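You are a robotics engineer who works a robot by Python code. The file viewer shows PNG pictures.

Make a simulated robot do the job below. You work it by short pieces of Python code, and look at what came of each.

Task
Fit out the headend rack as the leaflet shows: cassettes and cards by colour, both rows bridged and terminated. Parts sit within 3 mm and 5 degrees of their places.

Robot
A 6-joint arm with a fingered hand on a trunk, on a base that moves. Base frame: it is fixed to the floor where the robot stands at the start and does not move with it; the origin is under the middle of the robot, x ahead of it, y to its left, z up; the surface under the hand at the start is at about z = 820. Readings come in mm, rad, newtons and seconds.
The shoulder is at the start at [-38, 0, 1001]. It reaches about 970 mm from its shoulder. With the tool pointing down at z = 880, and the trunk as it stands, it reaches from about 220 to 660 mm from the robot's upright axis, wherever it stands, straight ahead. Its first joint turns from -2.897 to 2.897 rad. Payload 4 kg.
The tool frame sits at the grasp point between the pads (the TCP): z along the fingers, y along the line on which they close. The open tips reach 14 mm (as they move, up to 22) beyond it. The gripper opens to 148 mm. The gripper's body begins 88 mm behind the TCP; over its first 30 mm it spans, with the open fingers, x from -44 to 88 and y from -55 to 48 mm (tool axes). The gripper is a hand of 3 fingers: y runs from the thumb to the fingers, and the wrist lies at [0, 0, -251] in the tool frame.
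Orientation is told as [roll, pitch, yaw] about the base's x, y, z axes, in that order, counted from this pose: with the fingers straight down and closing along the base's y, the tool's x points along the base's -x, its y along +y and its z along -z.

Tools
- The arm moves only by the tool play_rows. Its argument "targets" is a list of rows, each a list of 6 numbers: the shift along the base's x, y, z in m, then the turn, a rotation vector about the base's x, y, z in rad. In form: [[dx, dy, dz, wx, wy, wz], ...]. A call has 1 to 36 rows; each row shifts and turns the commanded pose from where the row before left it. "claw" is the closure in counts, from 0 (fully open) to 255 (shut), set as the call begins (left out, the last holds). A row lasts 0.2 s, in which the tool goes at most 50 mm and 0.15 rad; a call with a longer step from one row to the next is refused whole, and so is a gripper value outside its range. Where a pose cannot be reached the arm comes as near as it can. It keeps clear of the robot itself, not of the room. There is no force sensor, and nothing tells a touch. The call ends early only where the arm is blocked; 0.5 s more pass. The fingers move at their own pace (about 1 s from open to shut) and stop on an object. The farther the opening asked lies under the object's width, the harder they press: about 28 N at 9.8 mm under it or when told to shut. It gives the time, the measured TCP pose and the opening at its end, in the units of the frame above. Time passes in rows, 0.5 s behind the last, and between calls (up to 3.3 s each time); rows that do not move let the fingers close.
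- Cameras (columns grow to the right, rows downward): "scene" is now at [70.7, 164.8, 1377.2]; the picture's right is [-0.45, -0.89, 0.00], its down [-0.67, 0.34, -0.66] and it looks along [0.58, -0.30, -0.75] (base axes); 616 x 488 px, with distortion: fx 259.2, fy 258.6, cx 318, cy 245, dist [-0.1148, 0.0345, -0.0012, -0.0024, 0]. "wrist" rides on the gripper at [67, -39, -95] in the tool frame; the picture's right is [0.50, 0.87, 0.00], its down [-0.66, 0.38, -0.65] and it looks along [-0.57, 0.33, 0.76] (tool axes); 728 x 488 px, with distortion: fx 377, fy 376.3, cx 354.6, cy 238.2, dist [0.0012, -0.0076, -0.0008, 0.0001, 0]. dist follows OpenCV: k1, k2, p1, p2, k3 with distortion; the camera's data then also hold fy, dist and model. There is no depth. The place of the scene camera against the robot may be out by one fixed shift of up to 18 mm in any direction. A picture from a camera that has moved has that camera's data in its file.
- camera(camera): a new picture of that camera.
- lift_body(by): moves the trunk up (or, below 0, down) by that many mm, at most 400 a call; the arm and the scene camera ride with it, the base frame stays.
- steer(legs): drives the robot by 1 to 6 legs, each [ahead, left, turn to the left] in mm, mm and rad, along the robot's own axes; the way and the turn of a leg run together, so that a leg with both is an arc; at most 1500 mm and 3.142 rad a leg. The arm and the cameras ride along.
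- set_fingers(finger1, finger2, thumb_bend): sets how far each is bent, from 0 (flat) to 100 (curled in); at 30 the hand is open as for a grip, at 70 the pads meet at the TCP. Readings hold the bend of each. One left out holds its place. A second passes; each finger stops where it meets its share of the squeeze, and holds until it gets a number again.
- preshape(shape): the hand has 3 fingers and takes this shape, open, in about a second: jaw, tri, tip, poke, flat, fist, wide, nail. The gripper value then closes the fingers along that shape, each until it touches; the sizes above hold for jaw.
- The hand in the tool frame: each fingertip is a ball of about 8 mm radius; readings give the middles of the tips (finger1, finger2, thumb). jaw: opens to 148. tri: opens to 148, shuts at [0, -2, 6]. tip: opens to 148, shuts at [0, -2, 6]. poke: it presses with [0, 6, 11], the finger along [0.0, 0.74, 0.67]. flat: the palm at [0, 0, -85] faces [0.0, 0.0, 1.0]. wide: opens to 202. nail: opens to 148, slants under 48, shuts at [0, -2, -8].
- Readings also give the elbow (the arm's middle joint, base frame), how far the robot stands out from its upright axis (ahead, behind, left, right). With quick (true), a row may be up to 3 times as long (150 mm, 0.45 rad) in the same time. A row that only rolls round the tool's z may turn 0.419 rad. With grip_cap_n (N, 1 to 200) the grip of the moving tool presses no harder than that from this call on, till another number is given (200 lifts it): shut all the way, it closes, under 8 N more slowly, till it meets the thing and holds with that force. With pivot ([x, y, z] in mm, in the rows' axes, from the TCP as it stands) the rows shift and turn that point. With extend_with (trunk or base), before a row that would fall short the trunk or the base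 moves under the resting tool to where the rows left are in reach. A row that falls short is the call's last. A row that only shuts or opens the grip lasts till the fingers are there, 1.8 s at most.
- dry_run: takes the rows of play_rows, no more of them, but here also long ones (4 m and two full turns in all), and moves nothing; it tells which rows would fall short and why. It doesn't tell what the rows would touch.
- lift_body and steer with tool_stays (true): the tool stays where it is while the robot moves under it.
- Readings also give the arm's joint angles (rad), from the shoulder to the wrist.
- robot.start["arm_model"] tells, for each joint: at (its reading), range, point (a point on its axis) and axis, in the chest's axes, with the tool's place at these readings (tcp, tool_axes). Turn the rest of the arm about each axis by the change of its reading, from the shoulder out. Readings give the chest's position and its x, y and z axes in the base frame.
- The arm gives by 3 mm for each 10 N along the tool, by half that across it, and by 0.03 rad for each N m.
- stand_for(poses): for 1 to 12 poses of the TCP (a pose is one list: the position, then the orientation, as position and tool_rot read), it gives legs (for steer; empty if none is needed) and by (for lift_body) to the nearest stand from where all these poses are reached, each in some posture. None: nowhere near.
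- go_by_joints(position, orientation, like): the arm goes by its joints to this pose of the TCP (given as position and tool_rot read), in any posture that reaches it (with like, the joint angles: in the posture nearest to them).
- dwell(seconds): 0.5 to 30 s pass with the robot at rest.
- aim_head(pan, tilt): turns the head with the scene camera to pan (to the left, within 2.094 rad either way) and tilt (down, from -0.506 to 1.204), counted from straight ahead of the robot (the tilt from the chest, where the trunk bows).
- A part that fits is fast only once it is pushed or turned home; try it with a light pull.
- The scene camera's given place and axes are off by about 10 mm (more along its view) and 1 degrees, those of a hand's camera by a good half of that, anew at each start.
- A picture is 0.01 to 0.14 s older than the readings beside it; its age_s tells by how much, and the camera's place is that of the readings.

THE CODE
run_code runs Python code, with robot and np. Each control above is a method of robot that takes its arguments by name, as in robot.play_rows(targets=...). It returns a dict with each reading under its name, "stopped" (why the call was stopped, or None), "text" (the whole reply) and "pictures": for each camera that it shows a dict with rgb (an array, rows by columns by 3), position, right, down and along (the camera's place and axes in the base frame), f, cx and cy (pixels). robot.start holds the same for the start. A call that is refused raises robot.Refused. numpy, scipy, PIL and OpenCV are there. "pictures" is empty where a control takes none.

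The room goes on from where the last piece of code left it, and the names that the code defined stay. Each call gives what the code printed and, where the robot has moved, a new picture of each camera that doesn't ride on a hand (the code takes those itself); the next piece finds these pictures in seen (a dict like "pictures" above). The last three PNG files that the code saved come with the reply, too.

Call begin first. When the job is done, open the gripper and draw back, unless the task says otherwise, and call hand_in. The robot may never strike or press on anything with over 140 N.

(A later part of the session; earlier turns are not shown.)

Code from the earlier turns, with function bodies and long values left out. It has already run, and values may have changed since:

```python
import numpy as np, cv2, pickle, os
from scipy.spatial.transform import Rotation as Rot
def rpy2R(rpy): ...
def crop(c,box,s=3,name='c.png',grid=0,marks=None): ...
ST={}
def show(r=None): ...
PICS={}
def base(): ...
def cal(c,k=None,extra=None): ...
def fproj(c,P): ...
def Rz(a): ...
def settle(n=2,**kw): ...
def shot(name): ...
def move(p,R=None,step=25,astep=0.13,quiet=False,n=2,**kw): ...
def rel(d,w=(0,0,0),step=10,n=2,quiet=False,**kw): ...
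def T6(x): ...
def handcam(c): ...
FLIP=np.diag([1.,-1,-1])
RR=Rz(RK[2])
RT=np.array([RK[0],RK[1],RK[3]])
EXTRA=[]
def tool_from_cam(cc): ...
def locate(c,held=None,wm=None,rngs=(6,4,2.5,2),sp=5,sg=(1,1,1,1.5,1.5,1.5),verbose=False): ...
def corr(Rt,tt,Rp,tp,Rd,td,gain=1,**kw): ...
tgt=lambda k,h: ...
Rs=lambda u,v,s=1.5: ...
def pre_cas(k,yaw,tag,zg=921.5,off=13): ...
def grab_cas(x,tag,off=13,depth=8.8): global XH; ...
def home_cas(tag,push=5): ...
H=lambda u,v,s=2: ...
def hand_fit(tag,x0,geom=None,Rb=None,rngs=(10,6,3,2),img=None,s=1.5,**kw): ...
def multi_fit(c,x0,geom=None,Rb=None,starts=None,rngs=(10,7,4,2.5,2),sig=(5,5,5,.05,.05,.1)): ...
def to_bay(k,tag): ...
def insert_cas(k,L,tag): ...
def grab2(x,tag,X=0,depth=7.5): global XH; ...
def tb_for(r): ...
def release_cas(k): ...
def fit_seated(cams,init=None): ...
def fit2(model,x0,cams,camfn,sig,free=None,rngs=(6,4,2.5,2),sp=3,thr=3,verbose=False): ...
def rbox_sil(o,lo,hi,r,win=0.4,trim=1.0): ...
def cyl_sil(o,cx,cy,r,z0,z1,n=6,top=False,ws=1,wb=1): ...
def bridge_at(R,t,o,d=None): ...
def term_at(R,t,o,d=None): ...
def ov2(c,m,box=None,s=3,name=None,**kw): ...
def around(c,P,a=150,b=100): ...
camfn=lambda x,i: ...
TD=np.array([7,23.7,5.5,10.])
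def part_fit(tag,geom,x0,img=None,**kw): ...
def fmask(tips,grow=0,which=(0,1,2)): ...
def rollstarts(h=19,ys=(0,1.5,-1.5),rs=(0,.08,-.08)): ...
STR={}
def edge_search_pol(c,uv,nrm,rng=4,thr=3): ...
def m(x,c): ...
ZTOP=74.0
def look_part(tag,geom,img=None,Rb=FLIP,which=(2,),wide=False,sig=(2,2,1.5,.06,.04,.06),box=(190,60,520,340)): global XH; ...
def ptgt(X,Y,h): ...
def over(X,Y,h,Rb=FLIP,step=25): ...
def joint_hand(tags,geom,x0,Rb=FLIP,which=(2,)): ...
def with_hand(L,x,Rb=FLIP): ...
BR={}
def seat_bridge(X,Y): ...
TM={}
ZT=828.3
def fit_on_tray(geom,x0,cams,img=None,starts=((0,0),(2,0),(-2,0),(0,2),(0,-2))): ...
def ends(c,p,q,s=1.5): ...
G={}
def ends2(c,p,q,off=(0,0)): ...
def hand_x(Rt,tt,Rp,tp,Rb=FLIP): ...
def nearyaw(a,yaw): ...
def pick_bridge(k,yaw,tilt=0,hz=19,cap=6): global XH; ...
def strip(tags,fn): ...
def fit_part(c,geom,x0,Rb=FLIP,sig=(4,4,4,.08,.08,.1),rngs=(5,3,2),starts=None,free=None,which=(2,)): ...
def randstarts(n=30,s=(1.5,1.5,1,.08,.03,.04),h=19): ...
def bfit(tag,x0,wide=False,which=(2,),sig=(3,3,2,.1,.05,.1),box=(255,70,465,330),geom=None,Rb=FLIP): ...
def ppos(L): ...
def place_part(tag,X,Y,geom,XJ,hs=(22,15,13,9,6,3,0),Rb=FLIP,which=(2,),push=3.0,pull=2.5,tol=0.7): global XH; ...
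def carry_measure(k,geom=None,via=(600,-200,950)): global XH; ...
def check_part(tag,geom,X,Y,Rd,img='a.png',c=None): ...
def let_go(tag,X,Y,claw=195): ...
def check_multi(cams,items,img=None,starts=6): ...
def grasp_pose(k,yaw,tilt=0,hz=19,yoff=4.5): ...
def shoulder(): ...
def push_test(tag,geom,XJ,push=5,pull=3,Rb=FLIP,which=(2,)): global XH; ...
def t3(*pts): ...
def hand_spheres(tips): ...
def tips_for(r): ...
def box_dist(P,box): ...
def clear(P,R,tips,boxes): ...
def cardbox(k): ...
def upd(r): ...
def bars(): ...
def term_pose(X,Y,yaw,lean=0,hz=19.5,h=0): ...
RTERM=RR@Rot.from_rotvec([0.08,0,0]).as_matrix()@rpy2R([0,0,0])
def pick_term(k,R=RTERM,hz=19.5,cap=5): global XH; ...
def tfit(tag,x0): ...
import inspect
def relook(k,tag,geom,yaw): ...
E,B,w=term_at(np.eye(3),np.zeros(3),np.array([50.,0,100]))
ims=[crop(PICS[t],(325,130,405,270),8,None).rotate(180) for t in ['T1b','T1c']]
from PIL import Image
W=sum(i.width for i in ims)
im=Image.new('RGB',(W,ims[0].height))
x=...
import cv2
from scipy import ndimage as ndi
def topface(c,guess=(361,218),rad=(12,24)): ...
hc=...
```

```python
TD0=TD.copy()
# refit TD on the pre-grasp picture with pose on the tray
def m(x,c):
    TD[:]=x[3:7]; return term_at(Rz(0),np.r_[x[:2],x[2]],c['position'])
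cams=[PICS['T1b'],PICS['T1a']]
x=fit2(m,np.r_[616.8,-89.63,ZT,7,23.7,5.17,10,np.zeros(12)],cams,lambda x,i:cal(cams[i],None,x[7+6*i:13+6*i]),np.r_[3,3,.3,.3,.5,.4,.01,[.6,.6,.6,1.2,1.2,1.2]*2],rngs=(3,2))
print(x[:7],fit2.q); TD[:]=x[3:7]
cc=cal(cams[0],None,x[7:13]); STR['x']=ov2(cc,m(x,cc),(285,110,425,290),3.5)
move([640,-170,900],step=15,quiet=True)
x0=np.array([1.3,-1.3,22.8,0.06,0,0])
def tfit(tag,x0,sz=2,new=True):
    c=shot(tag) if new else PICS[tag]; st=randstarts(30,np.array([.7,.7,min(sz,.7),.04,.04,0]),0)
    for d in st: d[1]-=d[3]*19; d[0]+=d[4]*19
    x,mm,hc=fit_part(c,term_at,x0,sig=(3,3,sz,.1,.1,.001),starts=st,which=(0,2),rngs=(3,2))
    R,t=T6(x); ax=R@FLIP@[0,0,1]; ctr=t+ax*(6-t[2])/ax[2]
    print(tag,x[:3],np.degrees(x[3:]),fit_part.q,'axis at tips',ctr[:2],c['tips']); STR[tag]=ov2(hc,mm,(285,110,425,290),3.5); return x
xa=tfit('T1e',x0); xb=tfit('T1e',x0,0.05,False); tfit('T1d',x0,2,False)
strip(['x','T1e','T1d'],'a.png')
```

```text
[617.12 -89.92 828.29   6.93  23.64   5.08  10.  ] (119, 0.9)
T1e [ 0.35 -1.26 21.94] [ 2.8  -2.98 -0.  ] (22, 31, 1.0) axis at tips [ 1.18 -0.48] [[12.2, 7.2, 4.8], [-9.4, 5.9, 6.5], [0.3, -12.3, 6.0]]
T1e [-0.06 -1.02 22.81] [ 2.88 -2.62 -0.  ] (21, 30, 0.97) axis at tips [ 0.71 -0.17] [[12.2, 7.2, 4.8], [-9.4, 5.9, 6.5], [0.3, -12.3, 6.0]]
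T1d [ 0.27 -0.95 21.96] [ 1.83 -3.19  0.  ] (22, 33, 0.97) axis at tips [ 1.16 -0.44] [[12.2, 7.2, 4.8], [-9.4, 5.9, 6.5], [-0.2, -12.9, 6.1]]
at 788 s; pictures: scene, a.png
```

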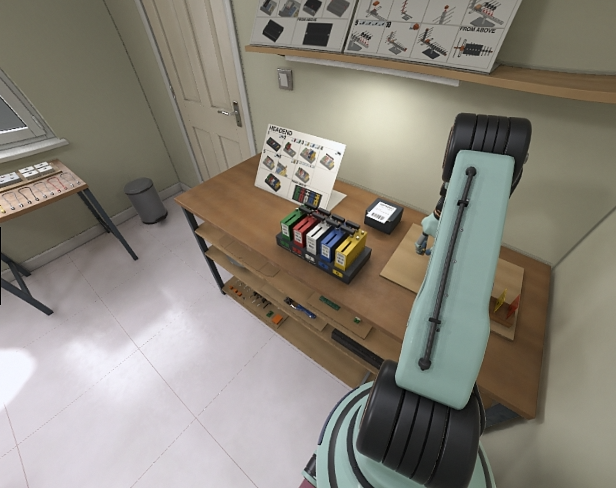

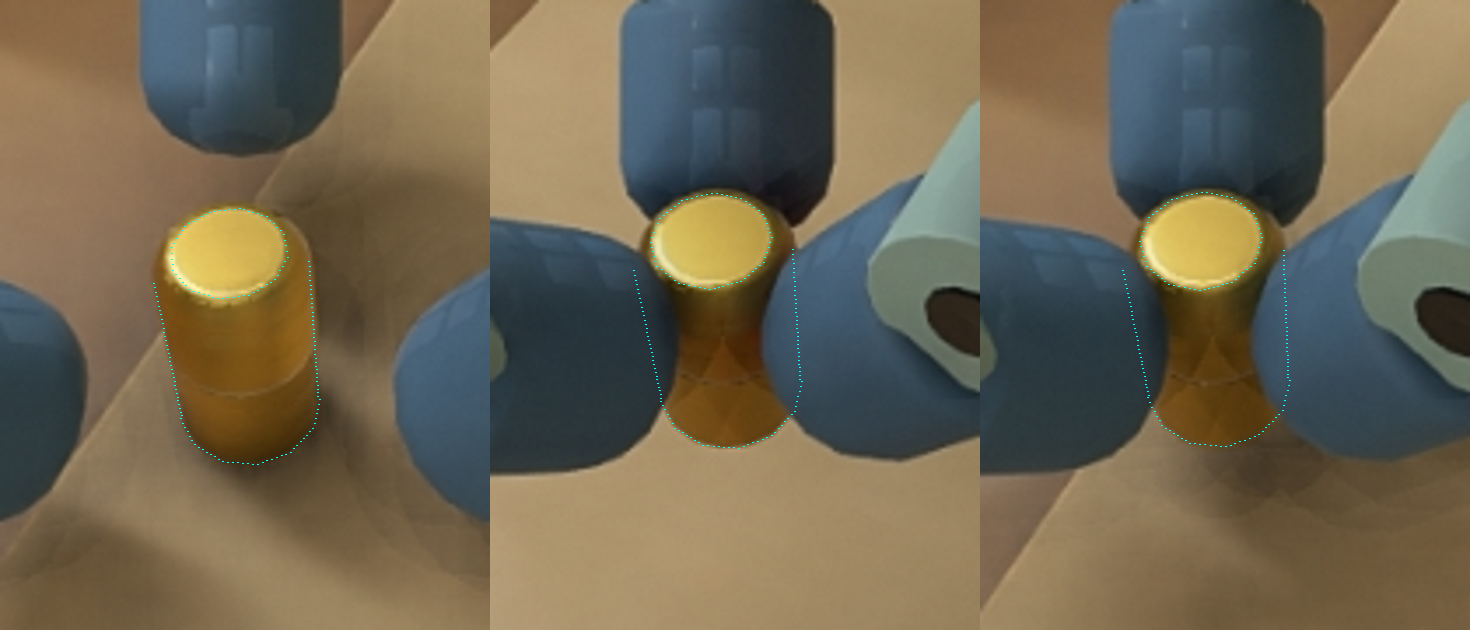

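```python
XJ=np.array([0.25,-1.15,22.1,np.radians(2.6),np.radians(-2.9),0]); XH=XJ.copy()
RD=RR@Rz(np.pi)
def toolpose(X,Y,h,x,Rb=FLIP):
    R,t=T6(x); Rd,td=ptgt(X,Y,h); Rt=Rd@(R@Rb).T; return td-Rt@t,Rt
for h in (8,6,4,2,0):
    P,R=toolpose(48,-127,h,XJ); print(h,P,Rot.from_matrix(R@rpy2R([0,0,0]).T).as_euler('xyz'),clear(P,R,np.array(ST['r']['fingertips']),bars()))
move([600,-120,1010],step=25,quiet=True)
P,R=toolpose(48,-127,45,XJ); move(P,R,step=20)
L=look_part('T1_0',term_at,'a.png',which=(0,2),sig=(1,1,.3,.03,.03,.001))
```

```text
8 [506.44  -0.34 973.05] [0.05 0.05 0.18] [109.4, 54.0, 1.0, 166.0, 164.5, 107.9, 51.5, 4.6]
6 [506.44  -0.34 971.05] [0.05 0.05 0.18] [109.1, 53.4, 0.6, 165.7, 164.1, 107.5, 51.0, 3.2]
4 [506.44  -0.34 969.05] [0.05 0.05 0.18] [108.8, 52.9, 0.6, 165.4, 163.6, 107.0, 50.5, 1.7]
2 [506.44  -0.34 967.05] [0.05 0.05 0.18] [108.5, 52.5, 0.6, 165.0, 163.2, 106.6, 50.0, 0.3]
0 [506.44  -0.34 965.05] [0.05 0.05 0.18] [108.1, 52.1, 0.6, 164.7, 162.8, 106.2, 49.6, -1.2]
t 792.0 p [508.5, -2.1, 1009.3] rot [0.051, 0.047, 0.178] w 11.2 bend [67.0, 68.0, 67.0] q [0.995, 0.635, 0.0, 1.48, 0.173, 0.997, -1.122]
T1_0 hand [ 0.54 -1.68 22.09] [ 3.06 -1.63  0.  ] (23, 34, 0.91) | loc (444, 0.11) 
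     at [  48.62 -128.29   43.52] rot [-0.3   1.17  0.03] tool [  50.2 -127.7   65.6]
at 792 s; pictures: scene, a.png
```

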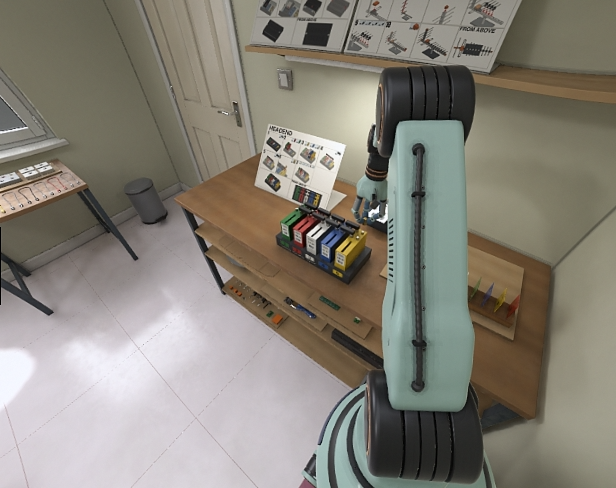

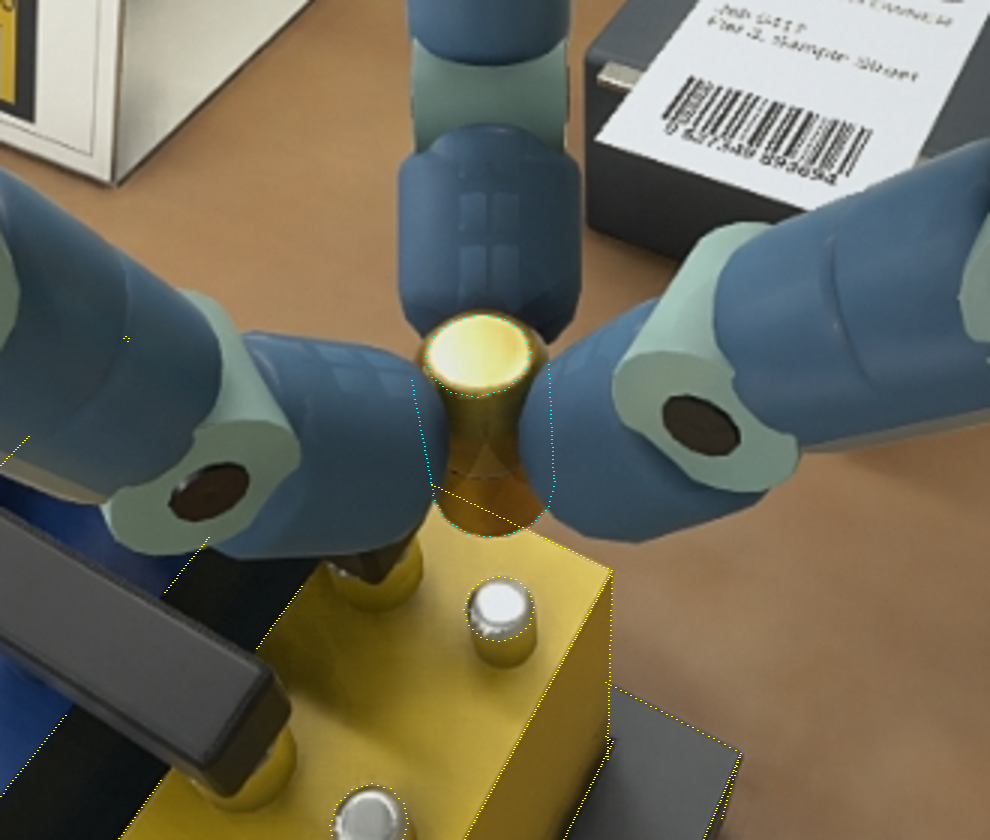

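```python
TS=(1,1,.3,.03,.03,.001)
def tlook(tag,img='a.png'):
    global XH
    XH=XJ.copy(); L=look_part(tag,term_at,img,which=(0,2),sig=TS); LJ=with_hand(L,XJ); print('     by XJ',ppos(LJ)); return L,LJ
def tgo(LJ,X,Y,h,step=2): corr(*LJ,*ptgt(X,Y,h),step=step,quiet=True)
LJ=with_hand(L,XJ)
tgo(LJ,48,-127,22,6); L,LJ=tlook('T1_22')
tgo(LJ,48,-127,16); L,LJ=tlook('T1_16')
tgo(LJ,48,-127,13.5); L,LJ=tlook('T1_13')
```

```text
T1_22 hand [ 0.44 -1.7  22.07] [ 3.16 -1.94  0.  ] (21, 32, 0.91) | loc (384, 0.13) 
     at [  48.71 -127.24   23.05] rot [-0.7   1.24  0.07] tool [  50.4 -126.5   45.1]
     by XJ [  48.91 -126.68   23.03]
T1_16 hand [ 0.32 -1.7  22.12] [ 2.39 -2.46 -0.  ] (20, 32, 0.94) | loc (381, 0.14) 
     at [  47.7  -127.17   15.39] rot [ 0.38  0.38 -0.02] tool [  49.1 -126.5   37.5]
     by XJ [  47.78 -126.62   15.44]
T1_13 hand [ 0.28 -1.76 22.09] [ 2.56 -2.62 -0.  ] (19, 32, 0.94) | loc (373, 0.15) 
     at [  47.87 -127.17   13.83] rot [ 0.23  0.19 -0.03] tool [  49.2 -126.5   35.9]
     by XJ [  47.89 -126.56   13.85]
at 795 s; pictures: scene, a.png
```

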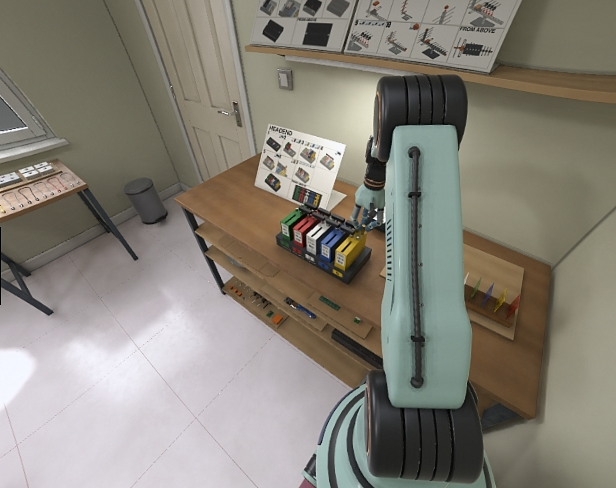

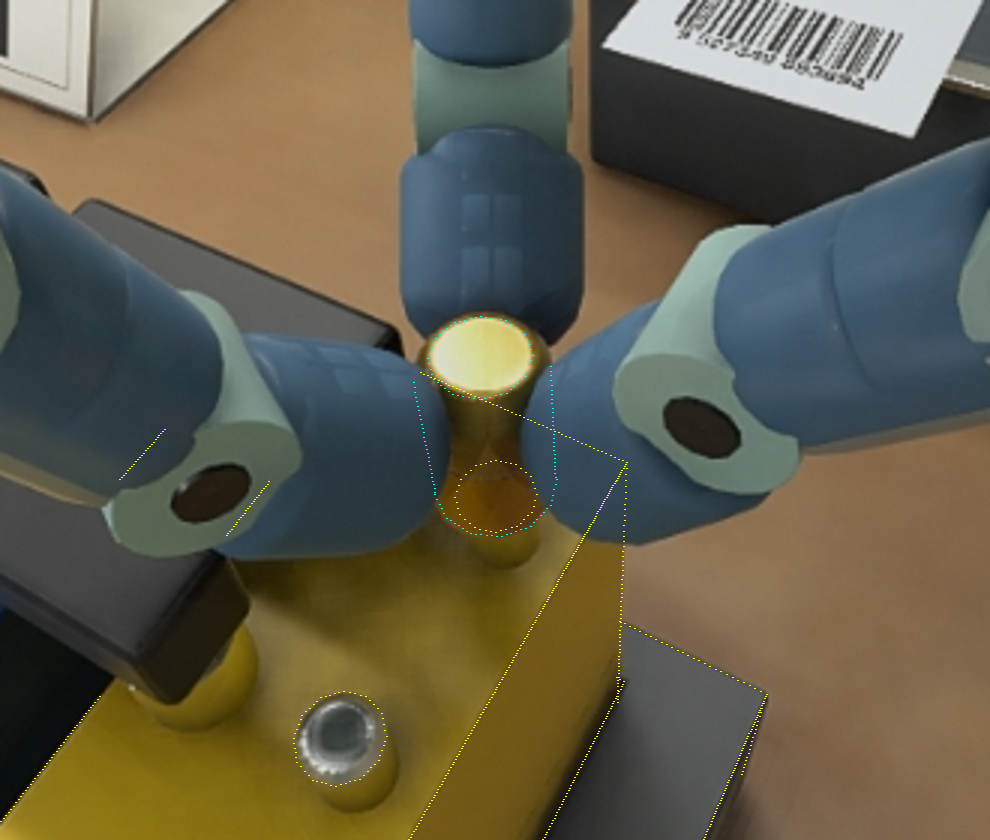

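```python
XJ=np.array([0.3,-1.7,22.1,np.radians(2.6),np.radians(-2.6),0]); LJ=with_hand(L,XJ)
for h in (11,9,7,5):
    tgo(LJ,48,-127,h); L,LJ=tlook('T1_h%d'%h)
    if ppos(L)[2]>h+1.8 or np.linalg.norm(XH[:3]-XJ[:3])>1.8: print('stall'); break
show()
```

```text
T1_h11 hand [ 0.16 -1.77 22.08] [ 2.53 -2.86 -0.  ] (17, 32, 0.91) | loc (363, 0.14) 
     at [  48.13 -127.36   10.63] rot [-0.17 -0.31 -0.03] tool [  49.3 -126.5   32.7]
     by XJ [  47.98 -127.29   10.62]
T1_h9 hand [ 0.36 -2.01 22.07] [ 2.99 -2.47  0.  ] (17, 32, 0.81) | loc (356, 0.17) 
     at [  47.98 -127.66    8.55] rot [-0.62  0.03 -0.03] tool [  49.3 -126.6   30.7]
     by XJ [  48.04 -127.35    8.53]
T1_h7 hand [ 0.69 -1.68 22.12] [ 2.55 -1.55  0.  ] (19, 32, 0.88) | loc (360, 0.18) 
     at [  47.61 -127.01    7.5 ] rot [0.18 1.27 0.16] tool [  49.4 -126.4   29.6]
     by XJ [  48.   -127.03    7.49]
T1_h5 hand [ 0.81 -2.04 22.07] [ 3.05 -1.49  0.  ] (19, 32, 0.91) | loc (344, 0.16) 
     at [  47.83 -126.68    5.17] rot [-0.69  1.13  0.02] tool [  49.7 -125.5   27.2]
     by XJ [  48.34 -126.34    5.13]
t 798.5 p [507.2, 0.8, 970.0] rot [0.043, 0.043, 0.175] w 11.2 bend [67.0, 68.0, 67.0] q [0.981, 0.689, 0.0, 1.501, 0.173, 0.92, -1.121]
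at 799 s; pictures: scene, a.png
```

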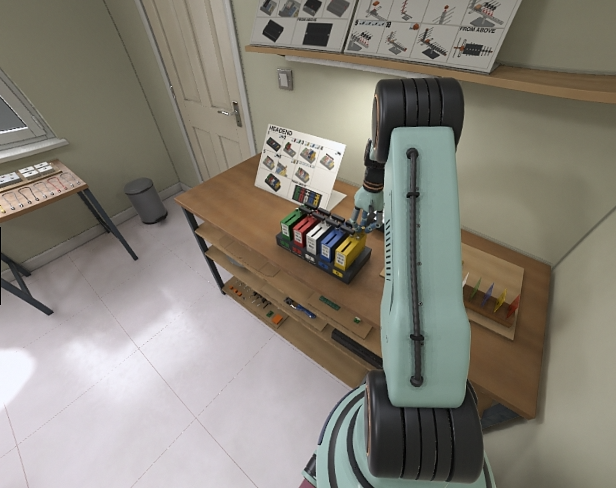

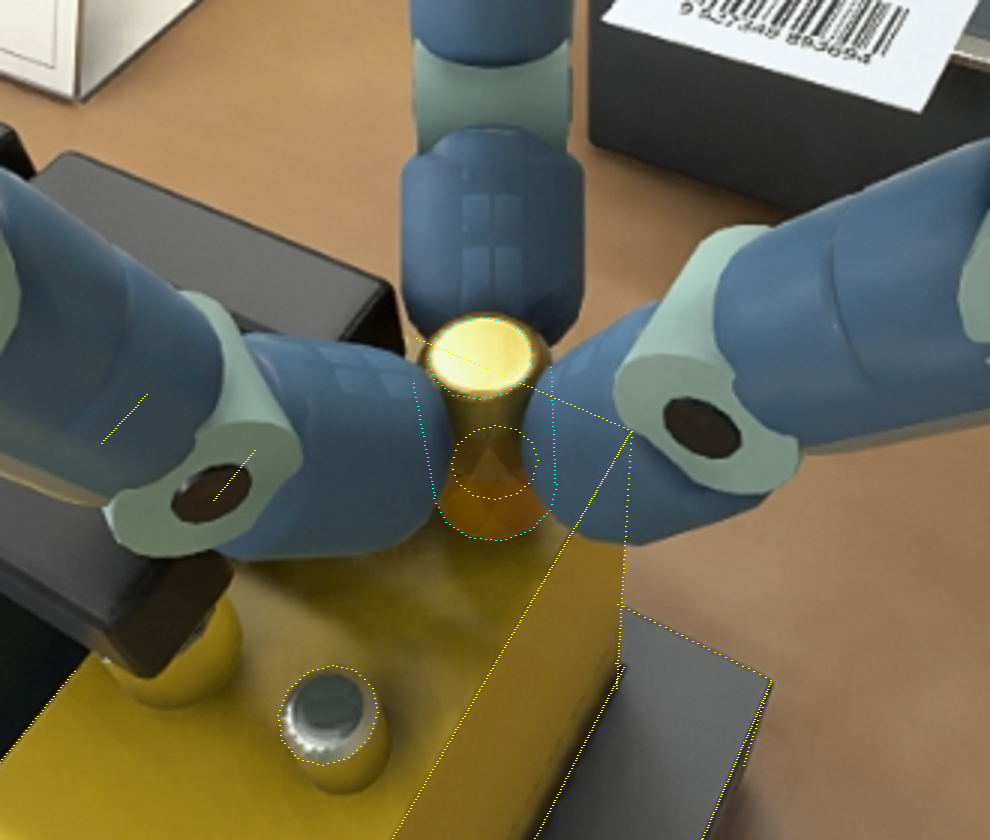

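```python
settle(3,claw=226); print(ST['r']['fingertips'])
c=shot('T1_rel'); 
rel([0,0,6],step=2,quiet=True); rel([0,0,16],step=5,quiet=True); settle(3,claw=170)
c2=shot('T1_up')
check_multi([c2],[(term_at,48,-127,RD)],('a.png',0))
crop(c,(250,100,480,330),4,None).rotate(180).save('b.png')
```

```text
[[14.4, 8.1, 5.2], [-14.0, 7.4, 6.2], [0.3, -16.5, 7.0]]
(48, -127) off [ 0.58  0.03 -0.49] deg [0.01 0.2  0.07] (54, 0.98)
at 804 s; pictures: scene, a.png, b.png
```

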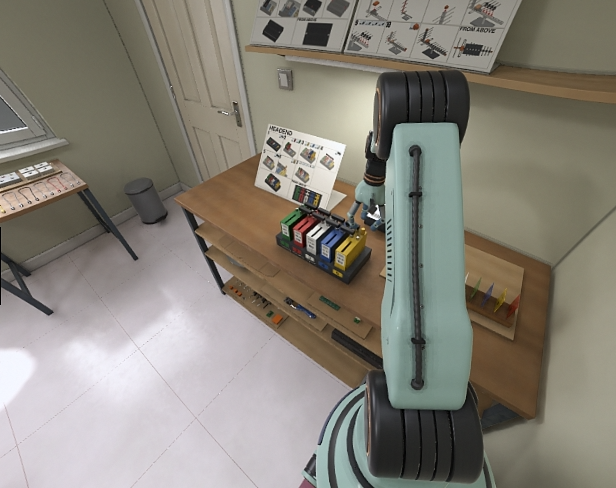

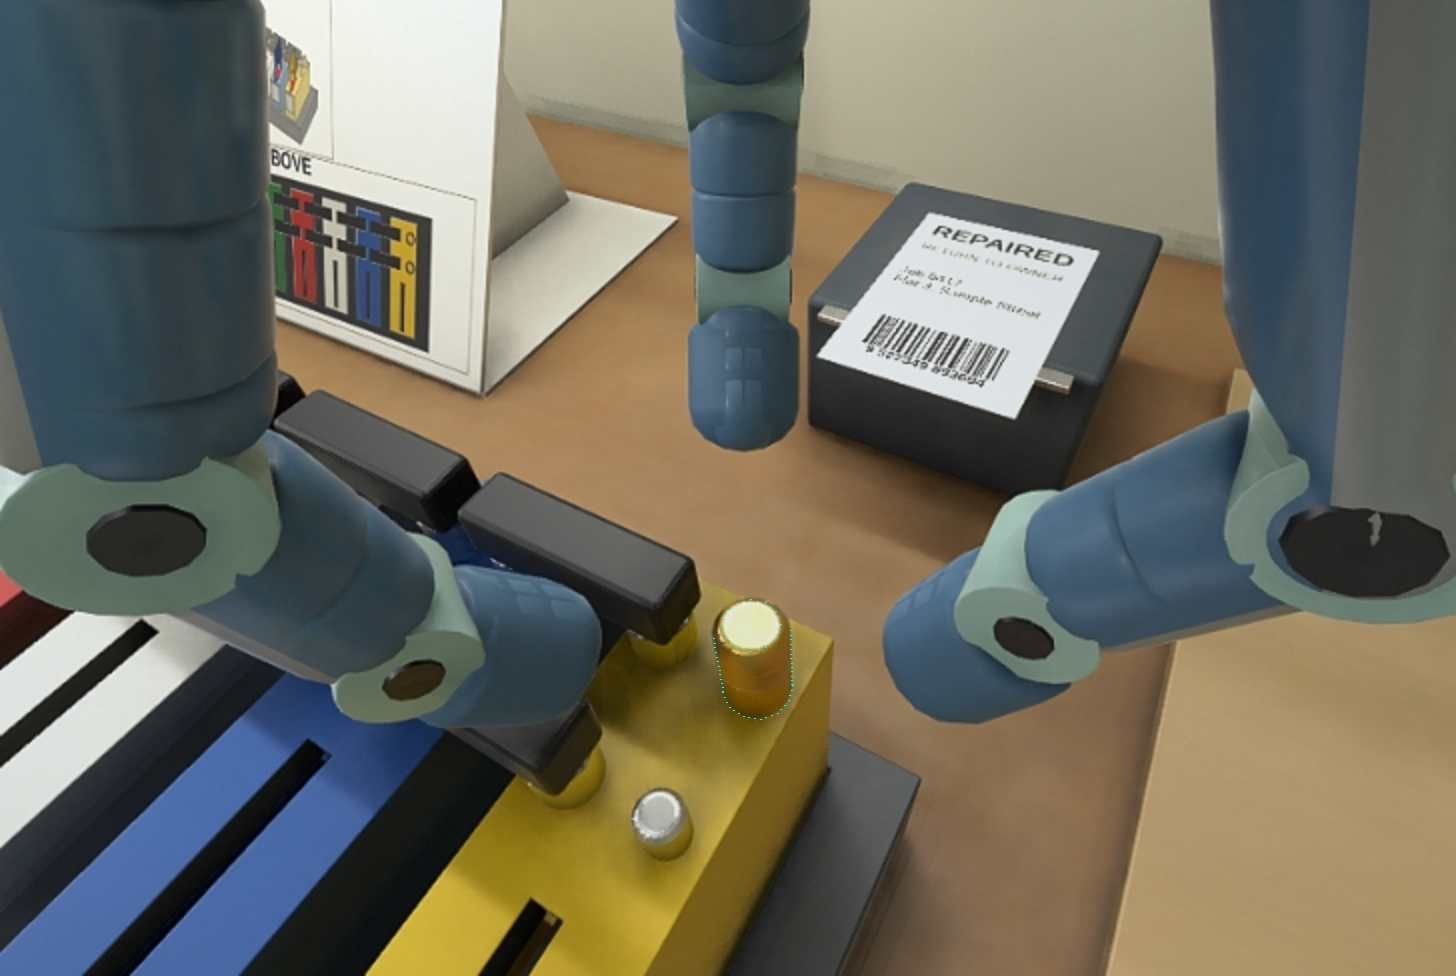

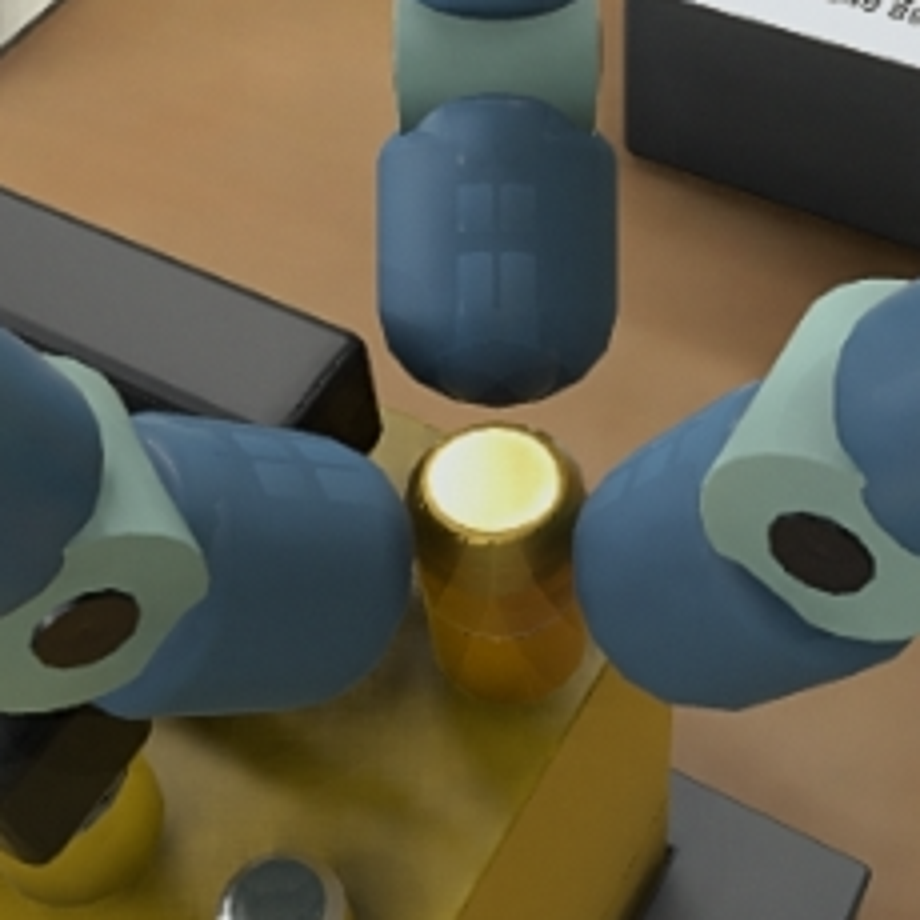

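```python
def toolat(tag):
    c=shot(tag); cc,Rt,tt=locate(c); return Rt,tt,RR.T@(tt-RT)-[0,0,ZTOP]
def press_term(tag,X,Y,over_=5.0,lean=0.0):
    R=RR@Rot.from_rotvec([lean,0,0]).as_matrix()@rpy2R([0,0,0])
    Rt,tt,a=toolat(tag+'p')
    tips=np.array(ST['r']['fingertips']); ctr=tips.mean(0); print('tips',tips)
    tgt=lambda h: RT+RR@[X,Y,ZTOP+h]-R@ctr
    for h in (42,35):
        rel(tgt(h)-tt,Rot.from_matrix(R@Rt.T).as_rotvec(),step=4,quiet=True); Rt,tt,a=toolat(tag+'p'); b=RR.T@(tt+Rt@ctr-RT)-[0,0,ZTOP]; print(h,b)
    cmd=b[2]; 
    for i in range(8):
        e=RR@np.r_[X-b[0],Y-b[1],0]*(1 if i==0 else 0)
        rel(e+[0,0,-1.6],step=1.6,quiet=True); cmd-=1.6; Rt,tt,a=toolat(tag+'p%d'%i); tips=np.array(ST['r']['fingertips'])
        b=RR.T@(tt+Rt@ctr-RT)-[0,0,ZTOP]; print('cmd %.1f'%cmd,b,'tips',tips.tolist())
        if b[2]-cmd>over_-0.8 or b[2]<26: break
    crop(PICS[tag+'p%d'%i],(250,100,480,330),4,None).rotate(180).save('b.png')
    rel([0,0,18],step=4,quiet=True)
settle(6,claw=255,grip_cap_n=25)
press_term('T1',48.1,-127)
```

```text
tips [[ 5.4  2.7  6. ]
 [-4.5  2.7  6.1]
 [ 0.  -6.2  6.1]]
42 [  48.87 -127.57   42.73]
35 [  48.17 -126.76   34.16]
cmd 32.6 [  48.15 -126.79   32.5 ] tips [[5.4, 2.7, 6.0], [-4.5, 2.7, 6.1], [0.0, -6.2, 6.1]]
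cmd 31.0 [  48.1  -126.59   32.43] tips [[5.4, 2.7, 6.0], [-4.5, 2.7, 6.1], [0.0, -6.2, 6.1]]
cmd 29.4 [  48.2  -126.7    32.34] tips [[5.4, 2.7, 6.0], [-4.5, 2.7, 6.1], [0.0, -6.2, 6.1]]
cmd 27.8 [  48.18 -126.12   32.13] tips [[5.4, 2.7, 6.0], [-4.5, 2.7, 6.1], [0.0, -6.2, 6.1]]
at 812 s; pictures: scene, b.png
```

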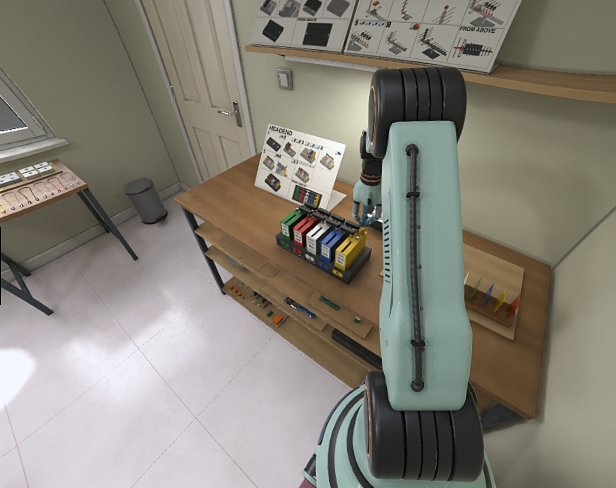

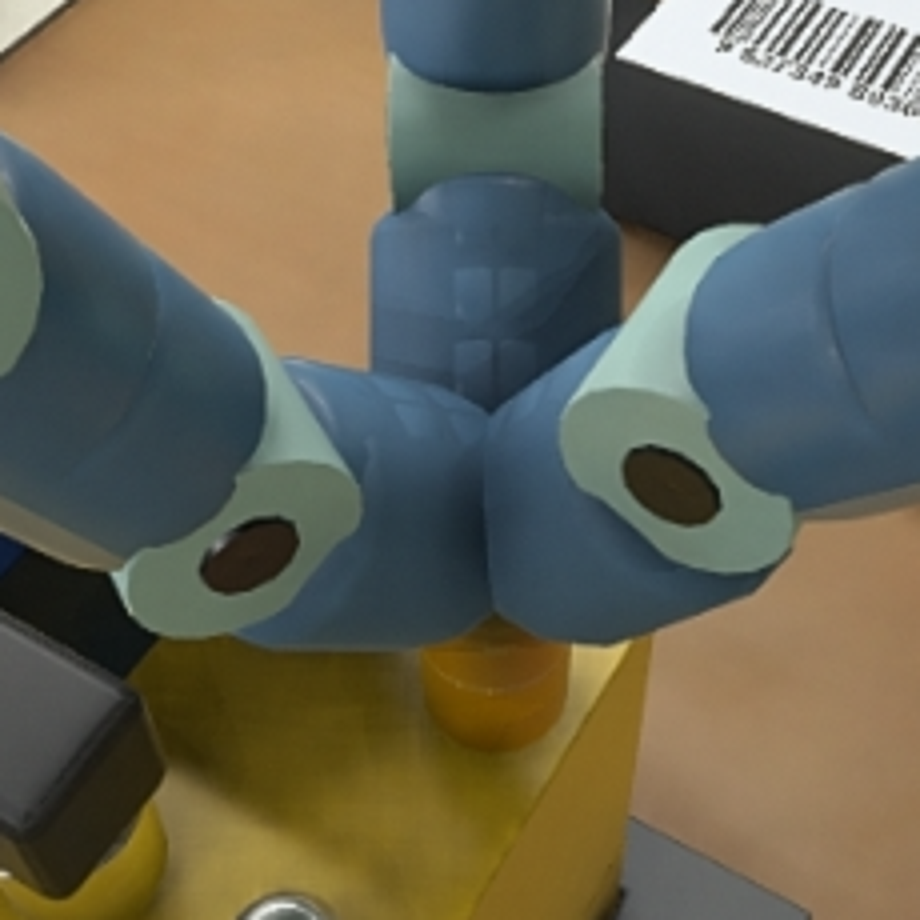

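```python
def pull_term(tag,X,Y,hz=21,lean=0.08):
    settle(4,claw=200); settle(3,claw=222)
    Rt,tt,a=toolat(tag+'q')
    for h,st in ((12,5),(0,3)):
        P,R=term_pose(X,Y-.3,0,lean,hz,h); rel(P-tt,Rot.from_matrix(R@Rt.T).as_rotvec(),step=st,quiet=True); Rt,tt,a=toolat(tag+'q'); print(h,a,RR.T@(P-tt))
    settle(1,claw=255,grip_cap_n=6); settle(4)
    Rt,tt,a0=toolat(tag+'q0'); print('grip',a0,ST['r']['fingertips'])
    rel([0,0,3],step=1.5,quiet=True); Rt,tt,a1=toolat(tag+'q1'); print('pull',a1,ST['r']['fingertips'])
    for t in ('q0','q1'):
        c=PICS[tag+t]; cc=locate(c)[0]; STR[tag+t]=ov2(cc,term_at(RD,RT+RR@[X+.1,Y+.1,ZTOP],cc['position']),(285,110,425,290),4)
    strip([tag+'q0',tag+'q1'],'a.png')
    rel([0,0,-3],step=1.5,quiet=True)
    settle(3,claw=226); rel([0,0,6],step=2,quiet=True); rel([0,0,18],step=5,quiet=True); settle(3,claw=170)
    c2=shot(tag+'_up2'); check_multi([c2],[(term_at,X,Y,RD)],('b.png',0))
pull_term('T1',48,-127)
```

```text
12 [  47.17 -127.9    39.15] [ 0.83  0.12 -0.17]
0 [  48.67 -127.21   27.9 ] [-0.67 -0.57 -0.92]
grip [  48.55 -126.69   26.99] [[12.1, 7.4, 6.2], [-10.0, 5.9, 6.0], [-0.6, -13.4, 4.8]]
pull [  48.82 -126.78   30.92] [[11.4, 5.7, 4.7], [-8.4, 5.0, 5.3], [0.3, -11.6, 4.9]]
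(48, -127) off [0.54 0.13 0.47] deg [ 0.31 -0.62 -0.11] (54, 0.91)
at 827 s; pictures: scene, a.png, b.png
```

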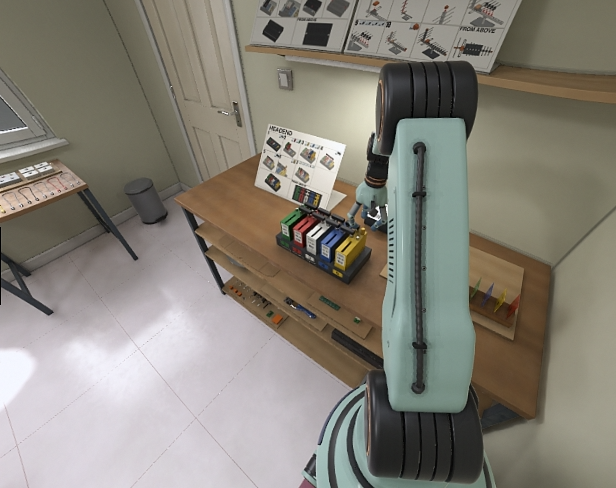

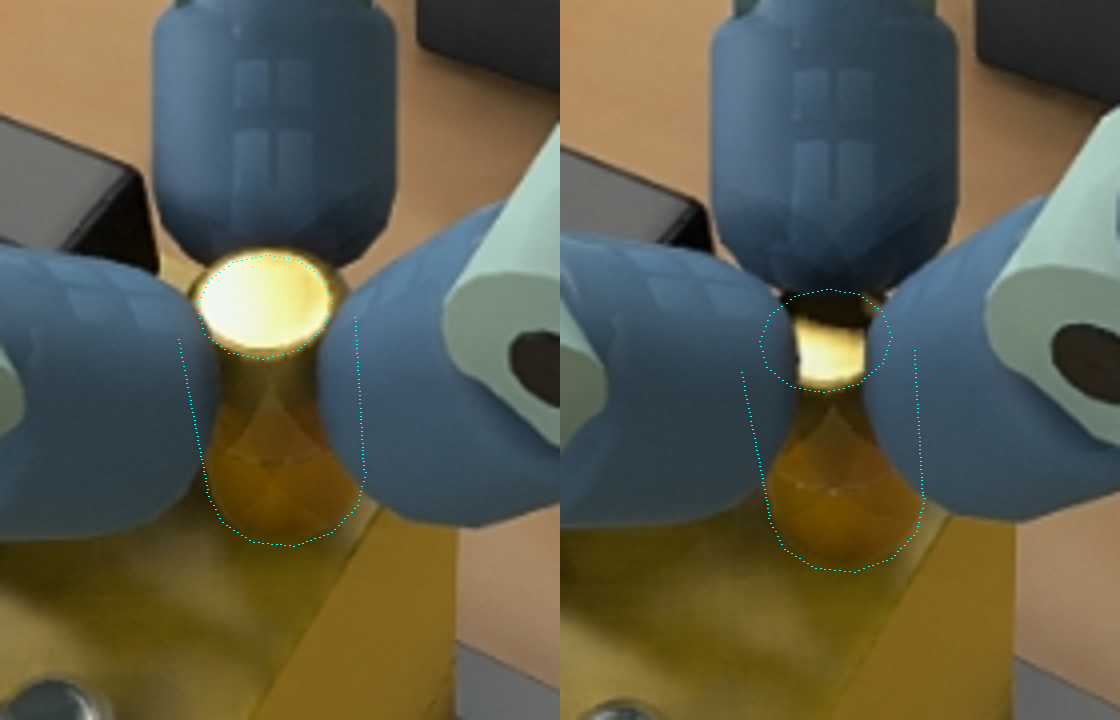

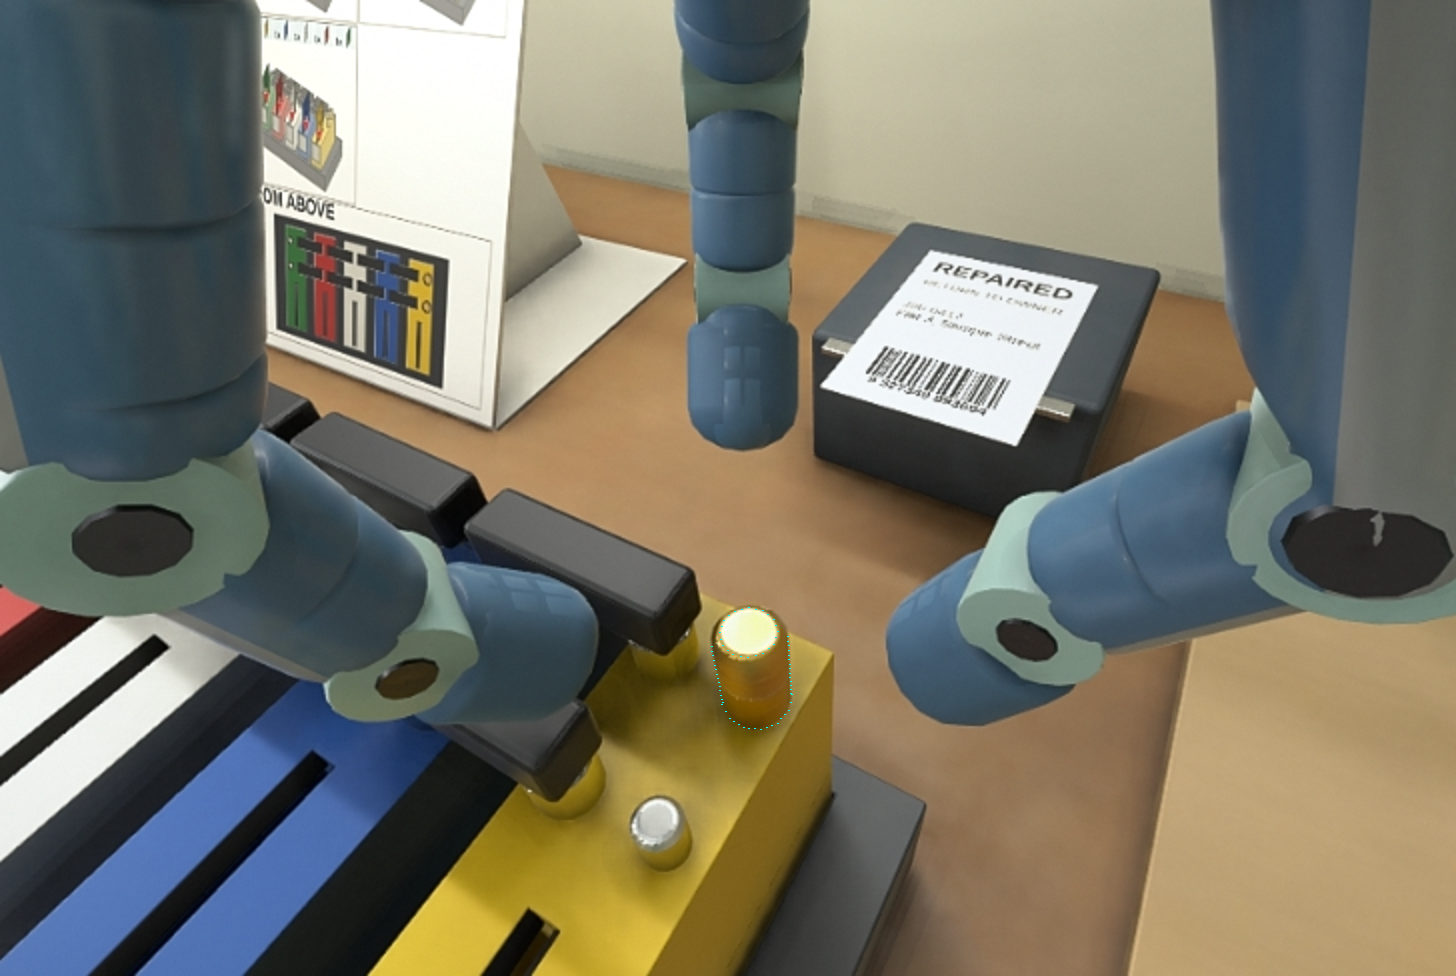

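```python
TM[(48,-127)]=(RD,RT+RR@[48.1,-126.9,ZTOP])
def rebuild():
    EXTRA[:]=[(np.zeros((0,2,3)),[(R,t,(-26,-8,0),(26,8,27))]) for R,t in BR.values()]+[(np.zeros((0,2,3)),[(R,t,(-7.5,-7.5,0),(7.5,7.5,25))]) for R,t in TM.values()]
rebuild()
move(ST['p']+[0,0,25],step=25,quiet=True,n=0); move([650,-170,1000],RTERM,step=30,quiet=True,n=0); move([737,-275,950],step=30,claw=200)
c=shot('T2_0'); x=fit_on_tray(term_at,G['T2'],[c]); print(x,fit_on_tray.q)
ov2(cal(c),term_at(Rz(x[2]),np.r_[x[:2],x[3]],cal(c)['position']),(0,0,728,488),2).save('a.png')
```

```text
t 831.2 p [736.8, -273.8, 948.9] rot [0.086, 0.002, 0.175] w 32.2 bend [62.0, 61.0, 61.0] q [1.562, 0.983, 0.0, 1.093, 0.204, 1.079, -1.693]
[ 737.23 -284.44   -0.    828.27] (34, 0.82)
at 831 s; pictures: scene, a.png
```

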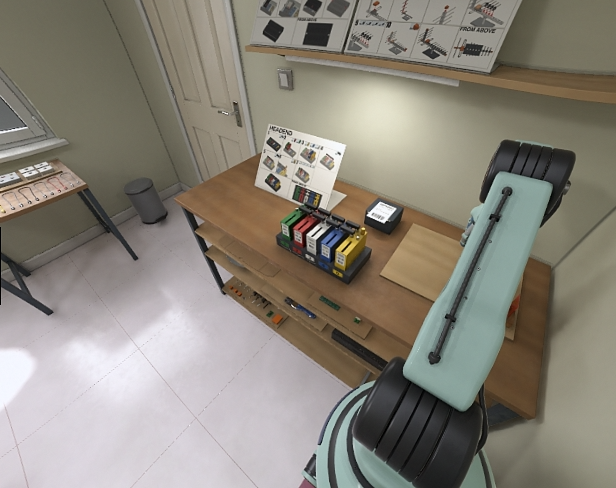

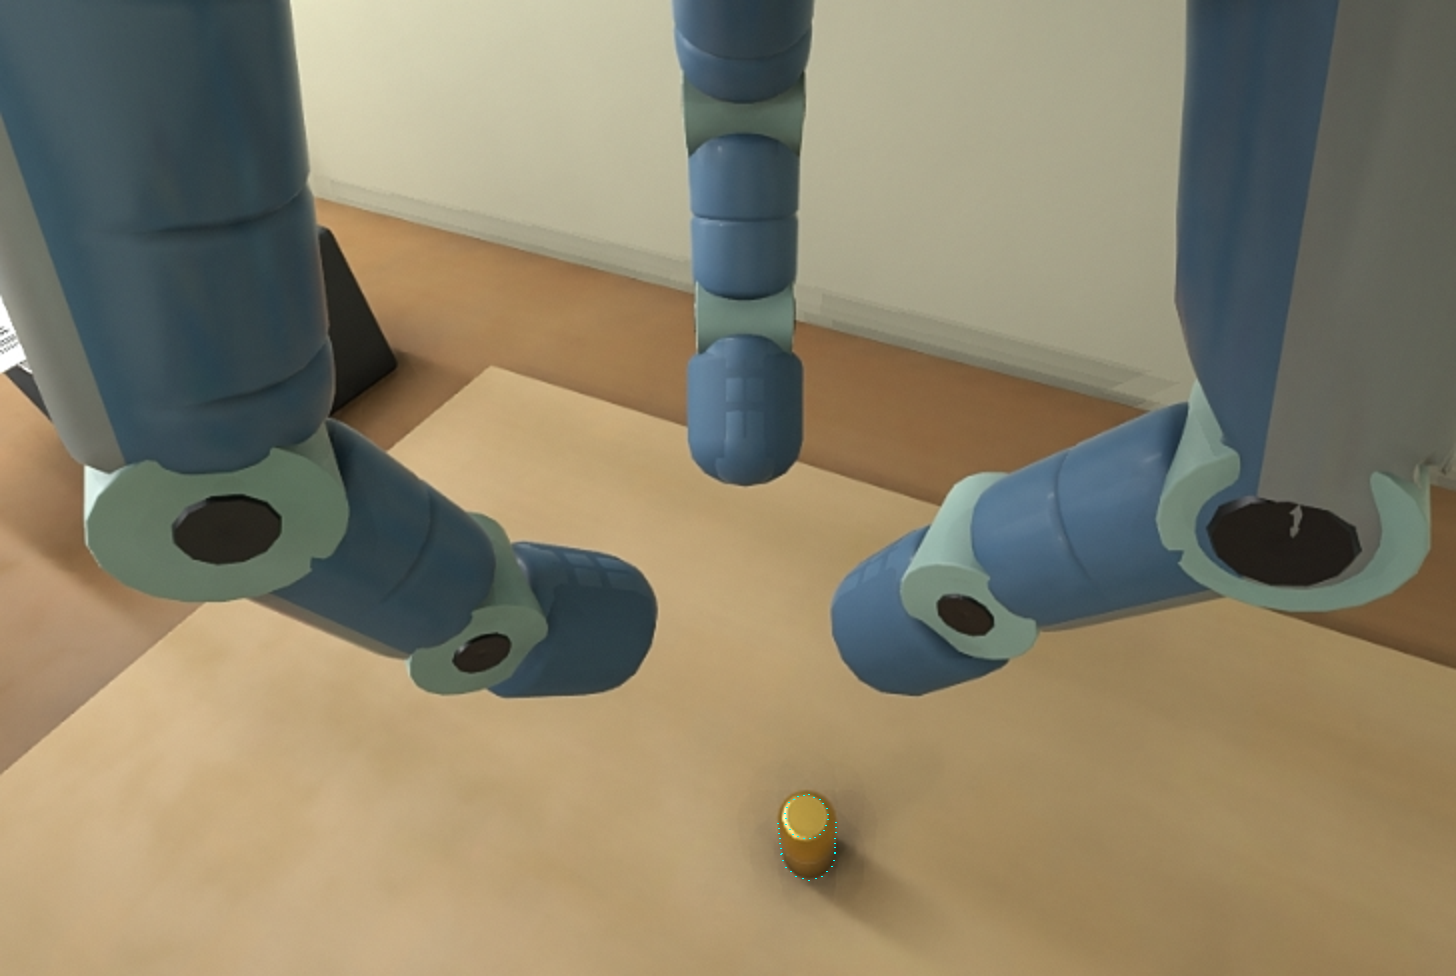

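```python
G['T2']=x[:3]
print(pick_term('T2'))
```

```text
T2a [ 737.62 -283.     -0.01  828.46] (53, 0.91) moved [0.39 1.44]
T2b [ 738.23 -283.52   -0.01  828.4 ] (63, 0.95) moved [ 0.61 -0.52]
err [-1.61 -0.46  1.58]
T2b [ 737.57 -284.24   -0.02  828.24] (65, 0.86) moved [-0.66 -0.72]
err [ 1.05 -0.48 -0.93]
T2c [-0.68 -2.15 23.46] [ 3.49 -0.   -0.09] (14, 27, 0.89) axis at tips [-0.68 -1.09] [[11.7, 6.3, 5.3], [-11.2, 6.1, 3.8], [0.3, -14.9, 5.3]]
T2d [ 0.26 -2.29 21.87] [ 0.77  2.3  -0.09] (19, 36, 0.86) axis at tips [-0.38 -2.07] [[11.7, 6.3, 5.3], [-10.2, 5.7, 5.0], [0.3, -14.9, 5.3]]
t 841.0 p [741.3, -283.9, 860.5] rot [0.08, 0.008, 0.175] w 14.8 bend [68.0, 69.0, 65.0] q [1.564, 1.124, 0.0, 1.073, 0.213, 0.963, -1.719]
True
at 841 s; pictures: scene, a.png
```

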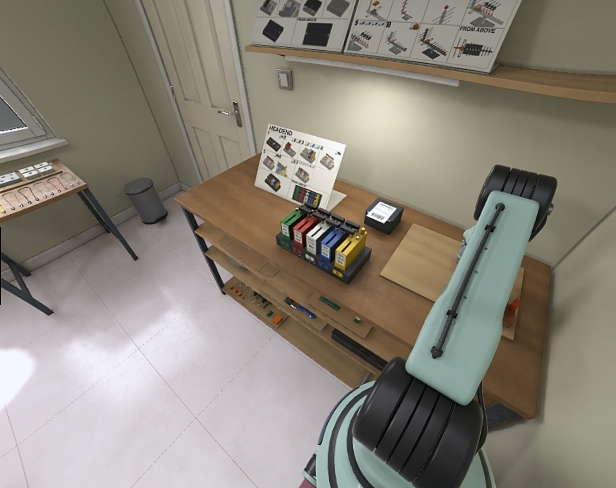

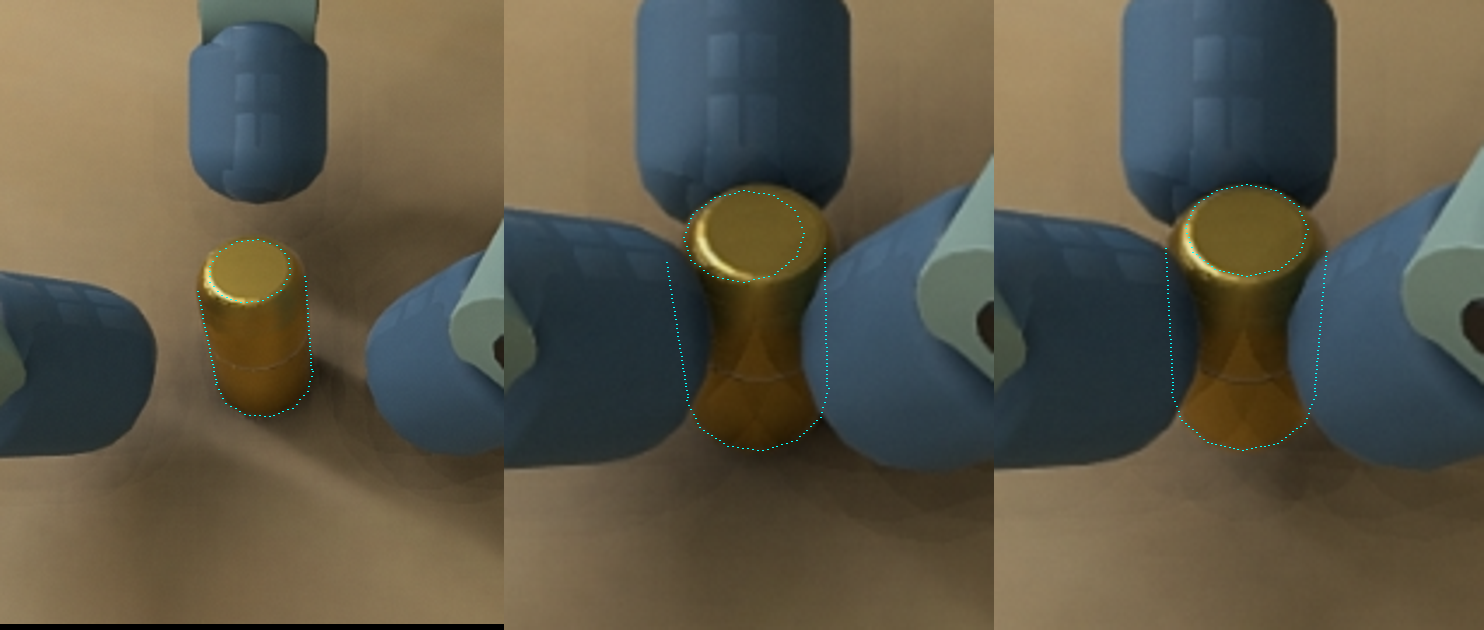

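```python
move(ST['p']+[0,0,40],step=15,quiet=True,n=0); move([700,-220,930],step=20,quiet=True,n=0); move([640,-170,900],step=20,quiet=True)
xa=tfit('T2e',XH)
move([610,-140,930],step=20,quiet=True); xb=tfit('T2f',xa)
strip(['T2e','T2f'],'a.png')
def circ(t):
    t=np.array(t)[:,:2]; A=np.c_[2*t,np.ones(3)]; s=np.linalg.solve(A,(t**2).sum(1)); return s[:2],np.sqrt(s[2]+s[:2]@s[:2])
print(circ(ST['r']['fingertips']))
```

```text
T2e [ 0.47 -2.5  21.37] [ 0.65  0.66 -0.09] (23, 37, 0.92) axis at tips [ 0.3  -2.33] [[11.7, 6.3, 5.3], [-10.2, 5.7, 5.0], [0.3, -14.9, 5.3]]
T2f [ 0.82 -2.7  20.57] [ 0.32  0.31 -0.09] (26, 36, 1.0) axis at tips [ 0.74 -2.61] [[11.7, 6.3, 5.3], [-10.2, 5.7, 5.0], [0.3, -14.9, 5.3]]
(array([ 0.96, -1.59]), np.float64(13.327561564467086))
at 846 s; pictures: scene, a.png
```

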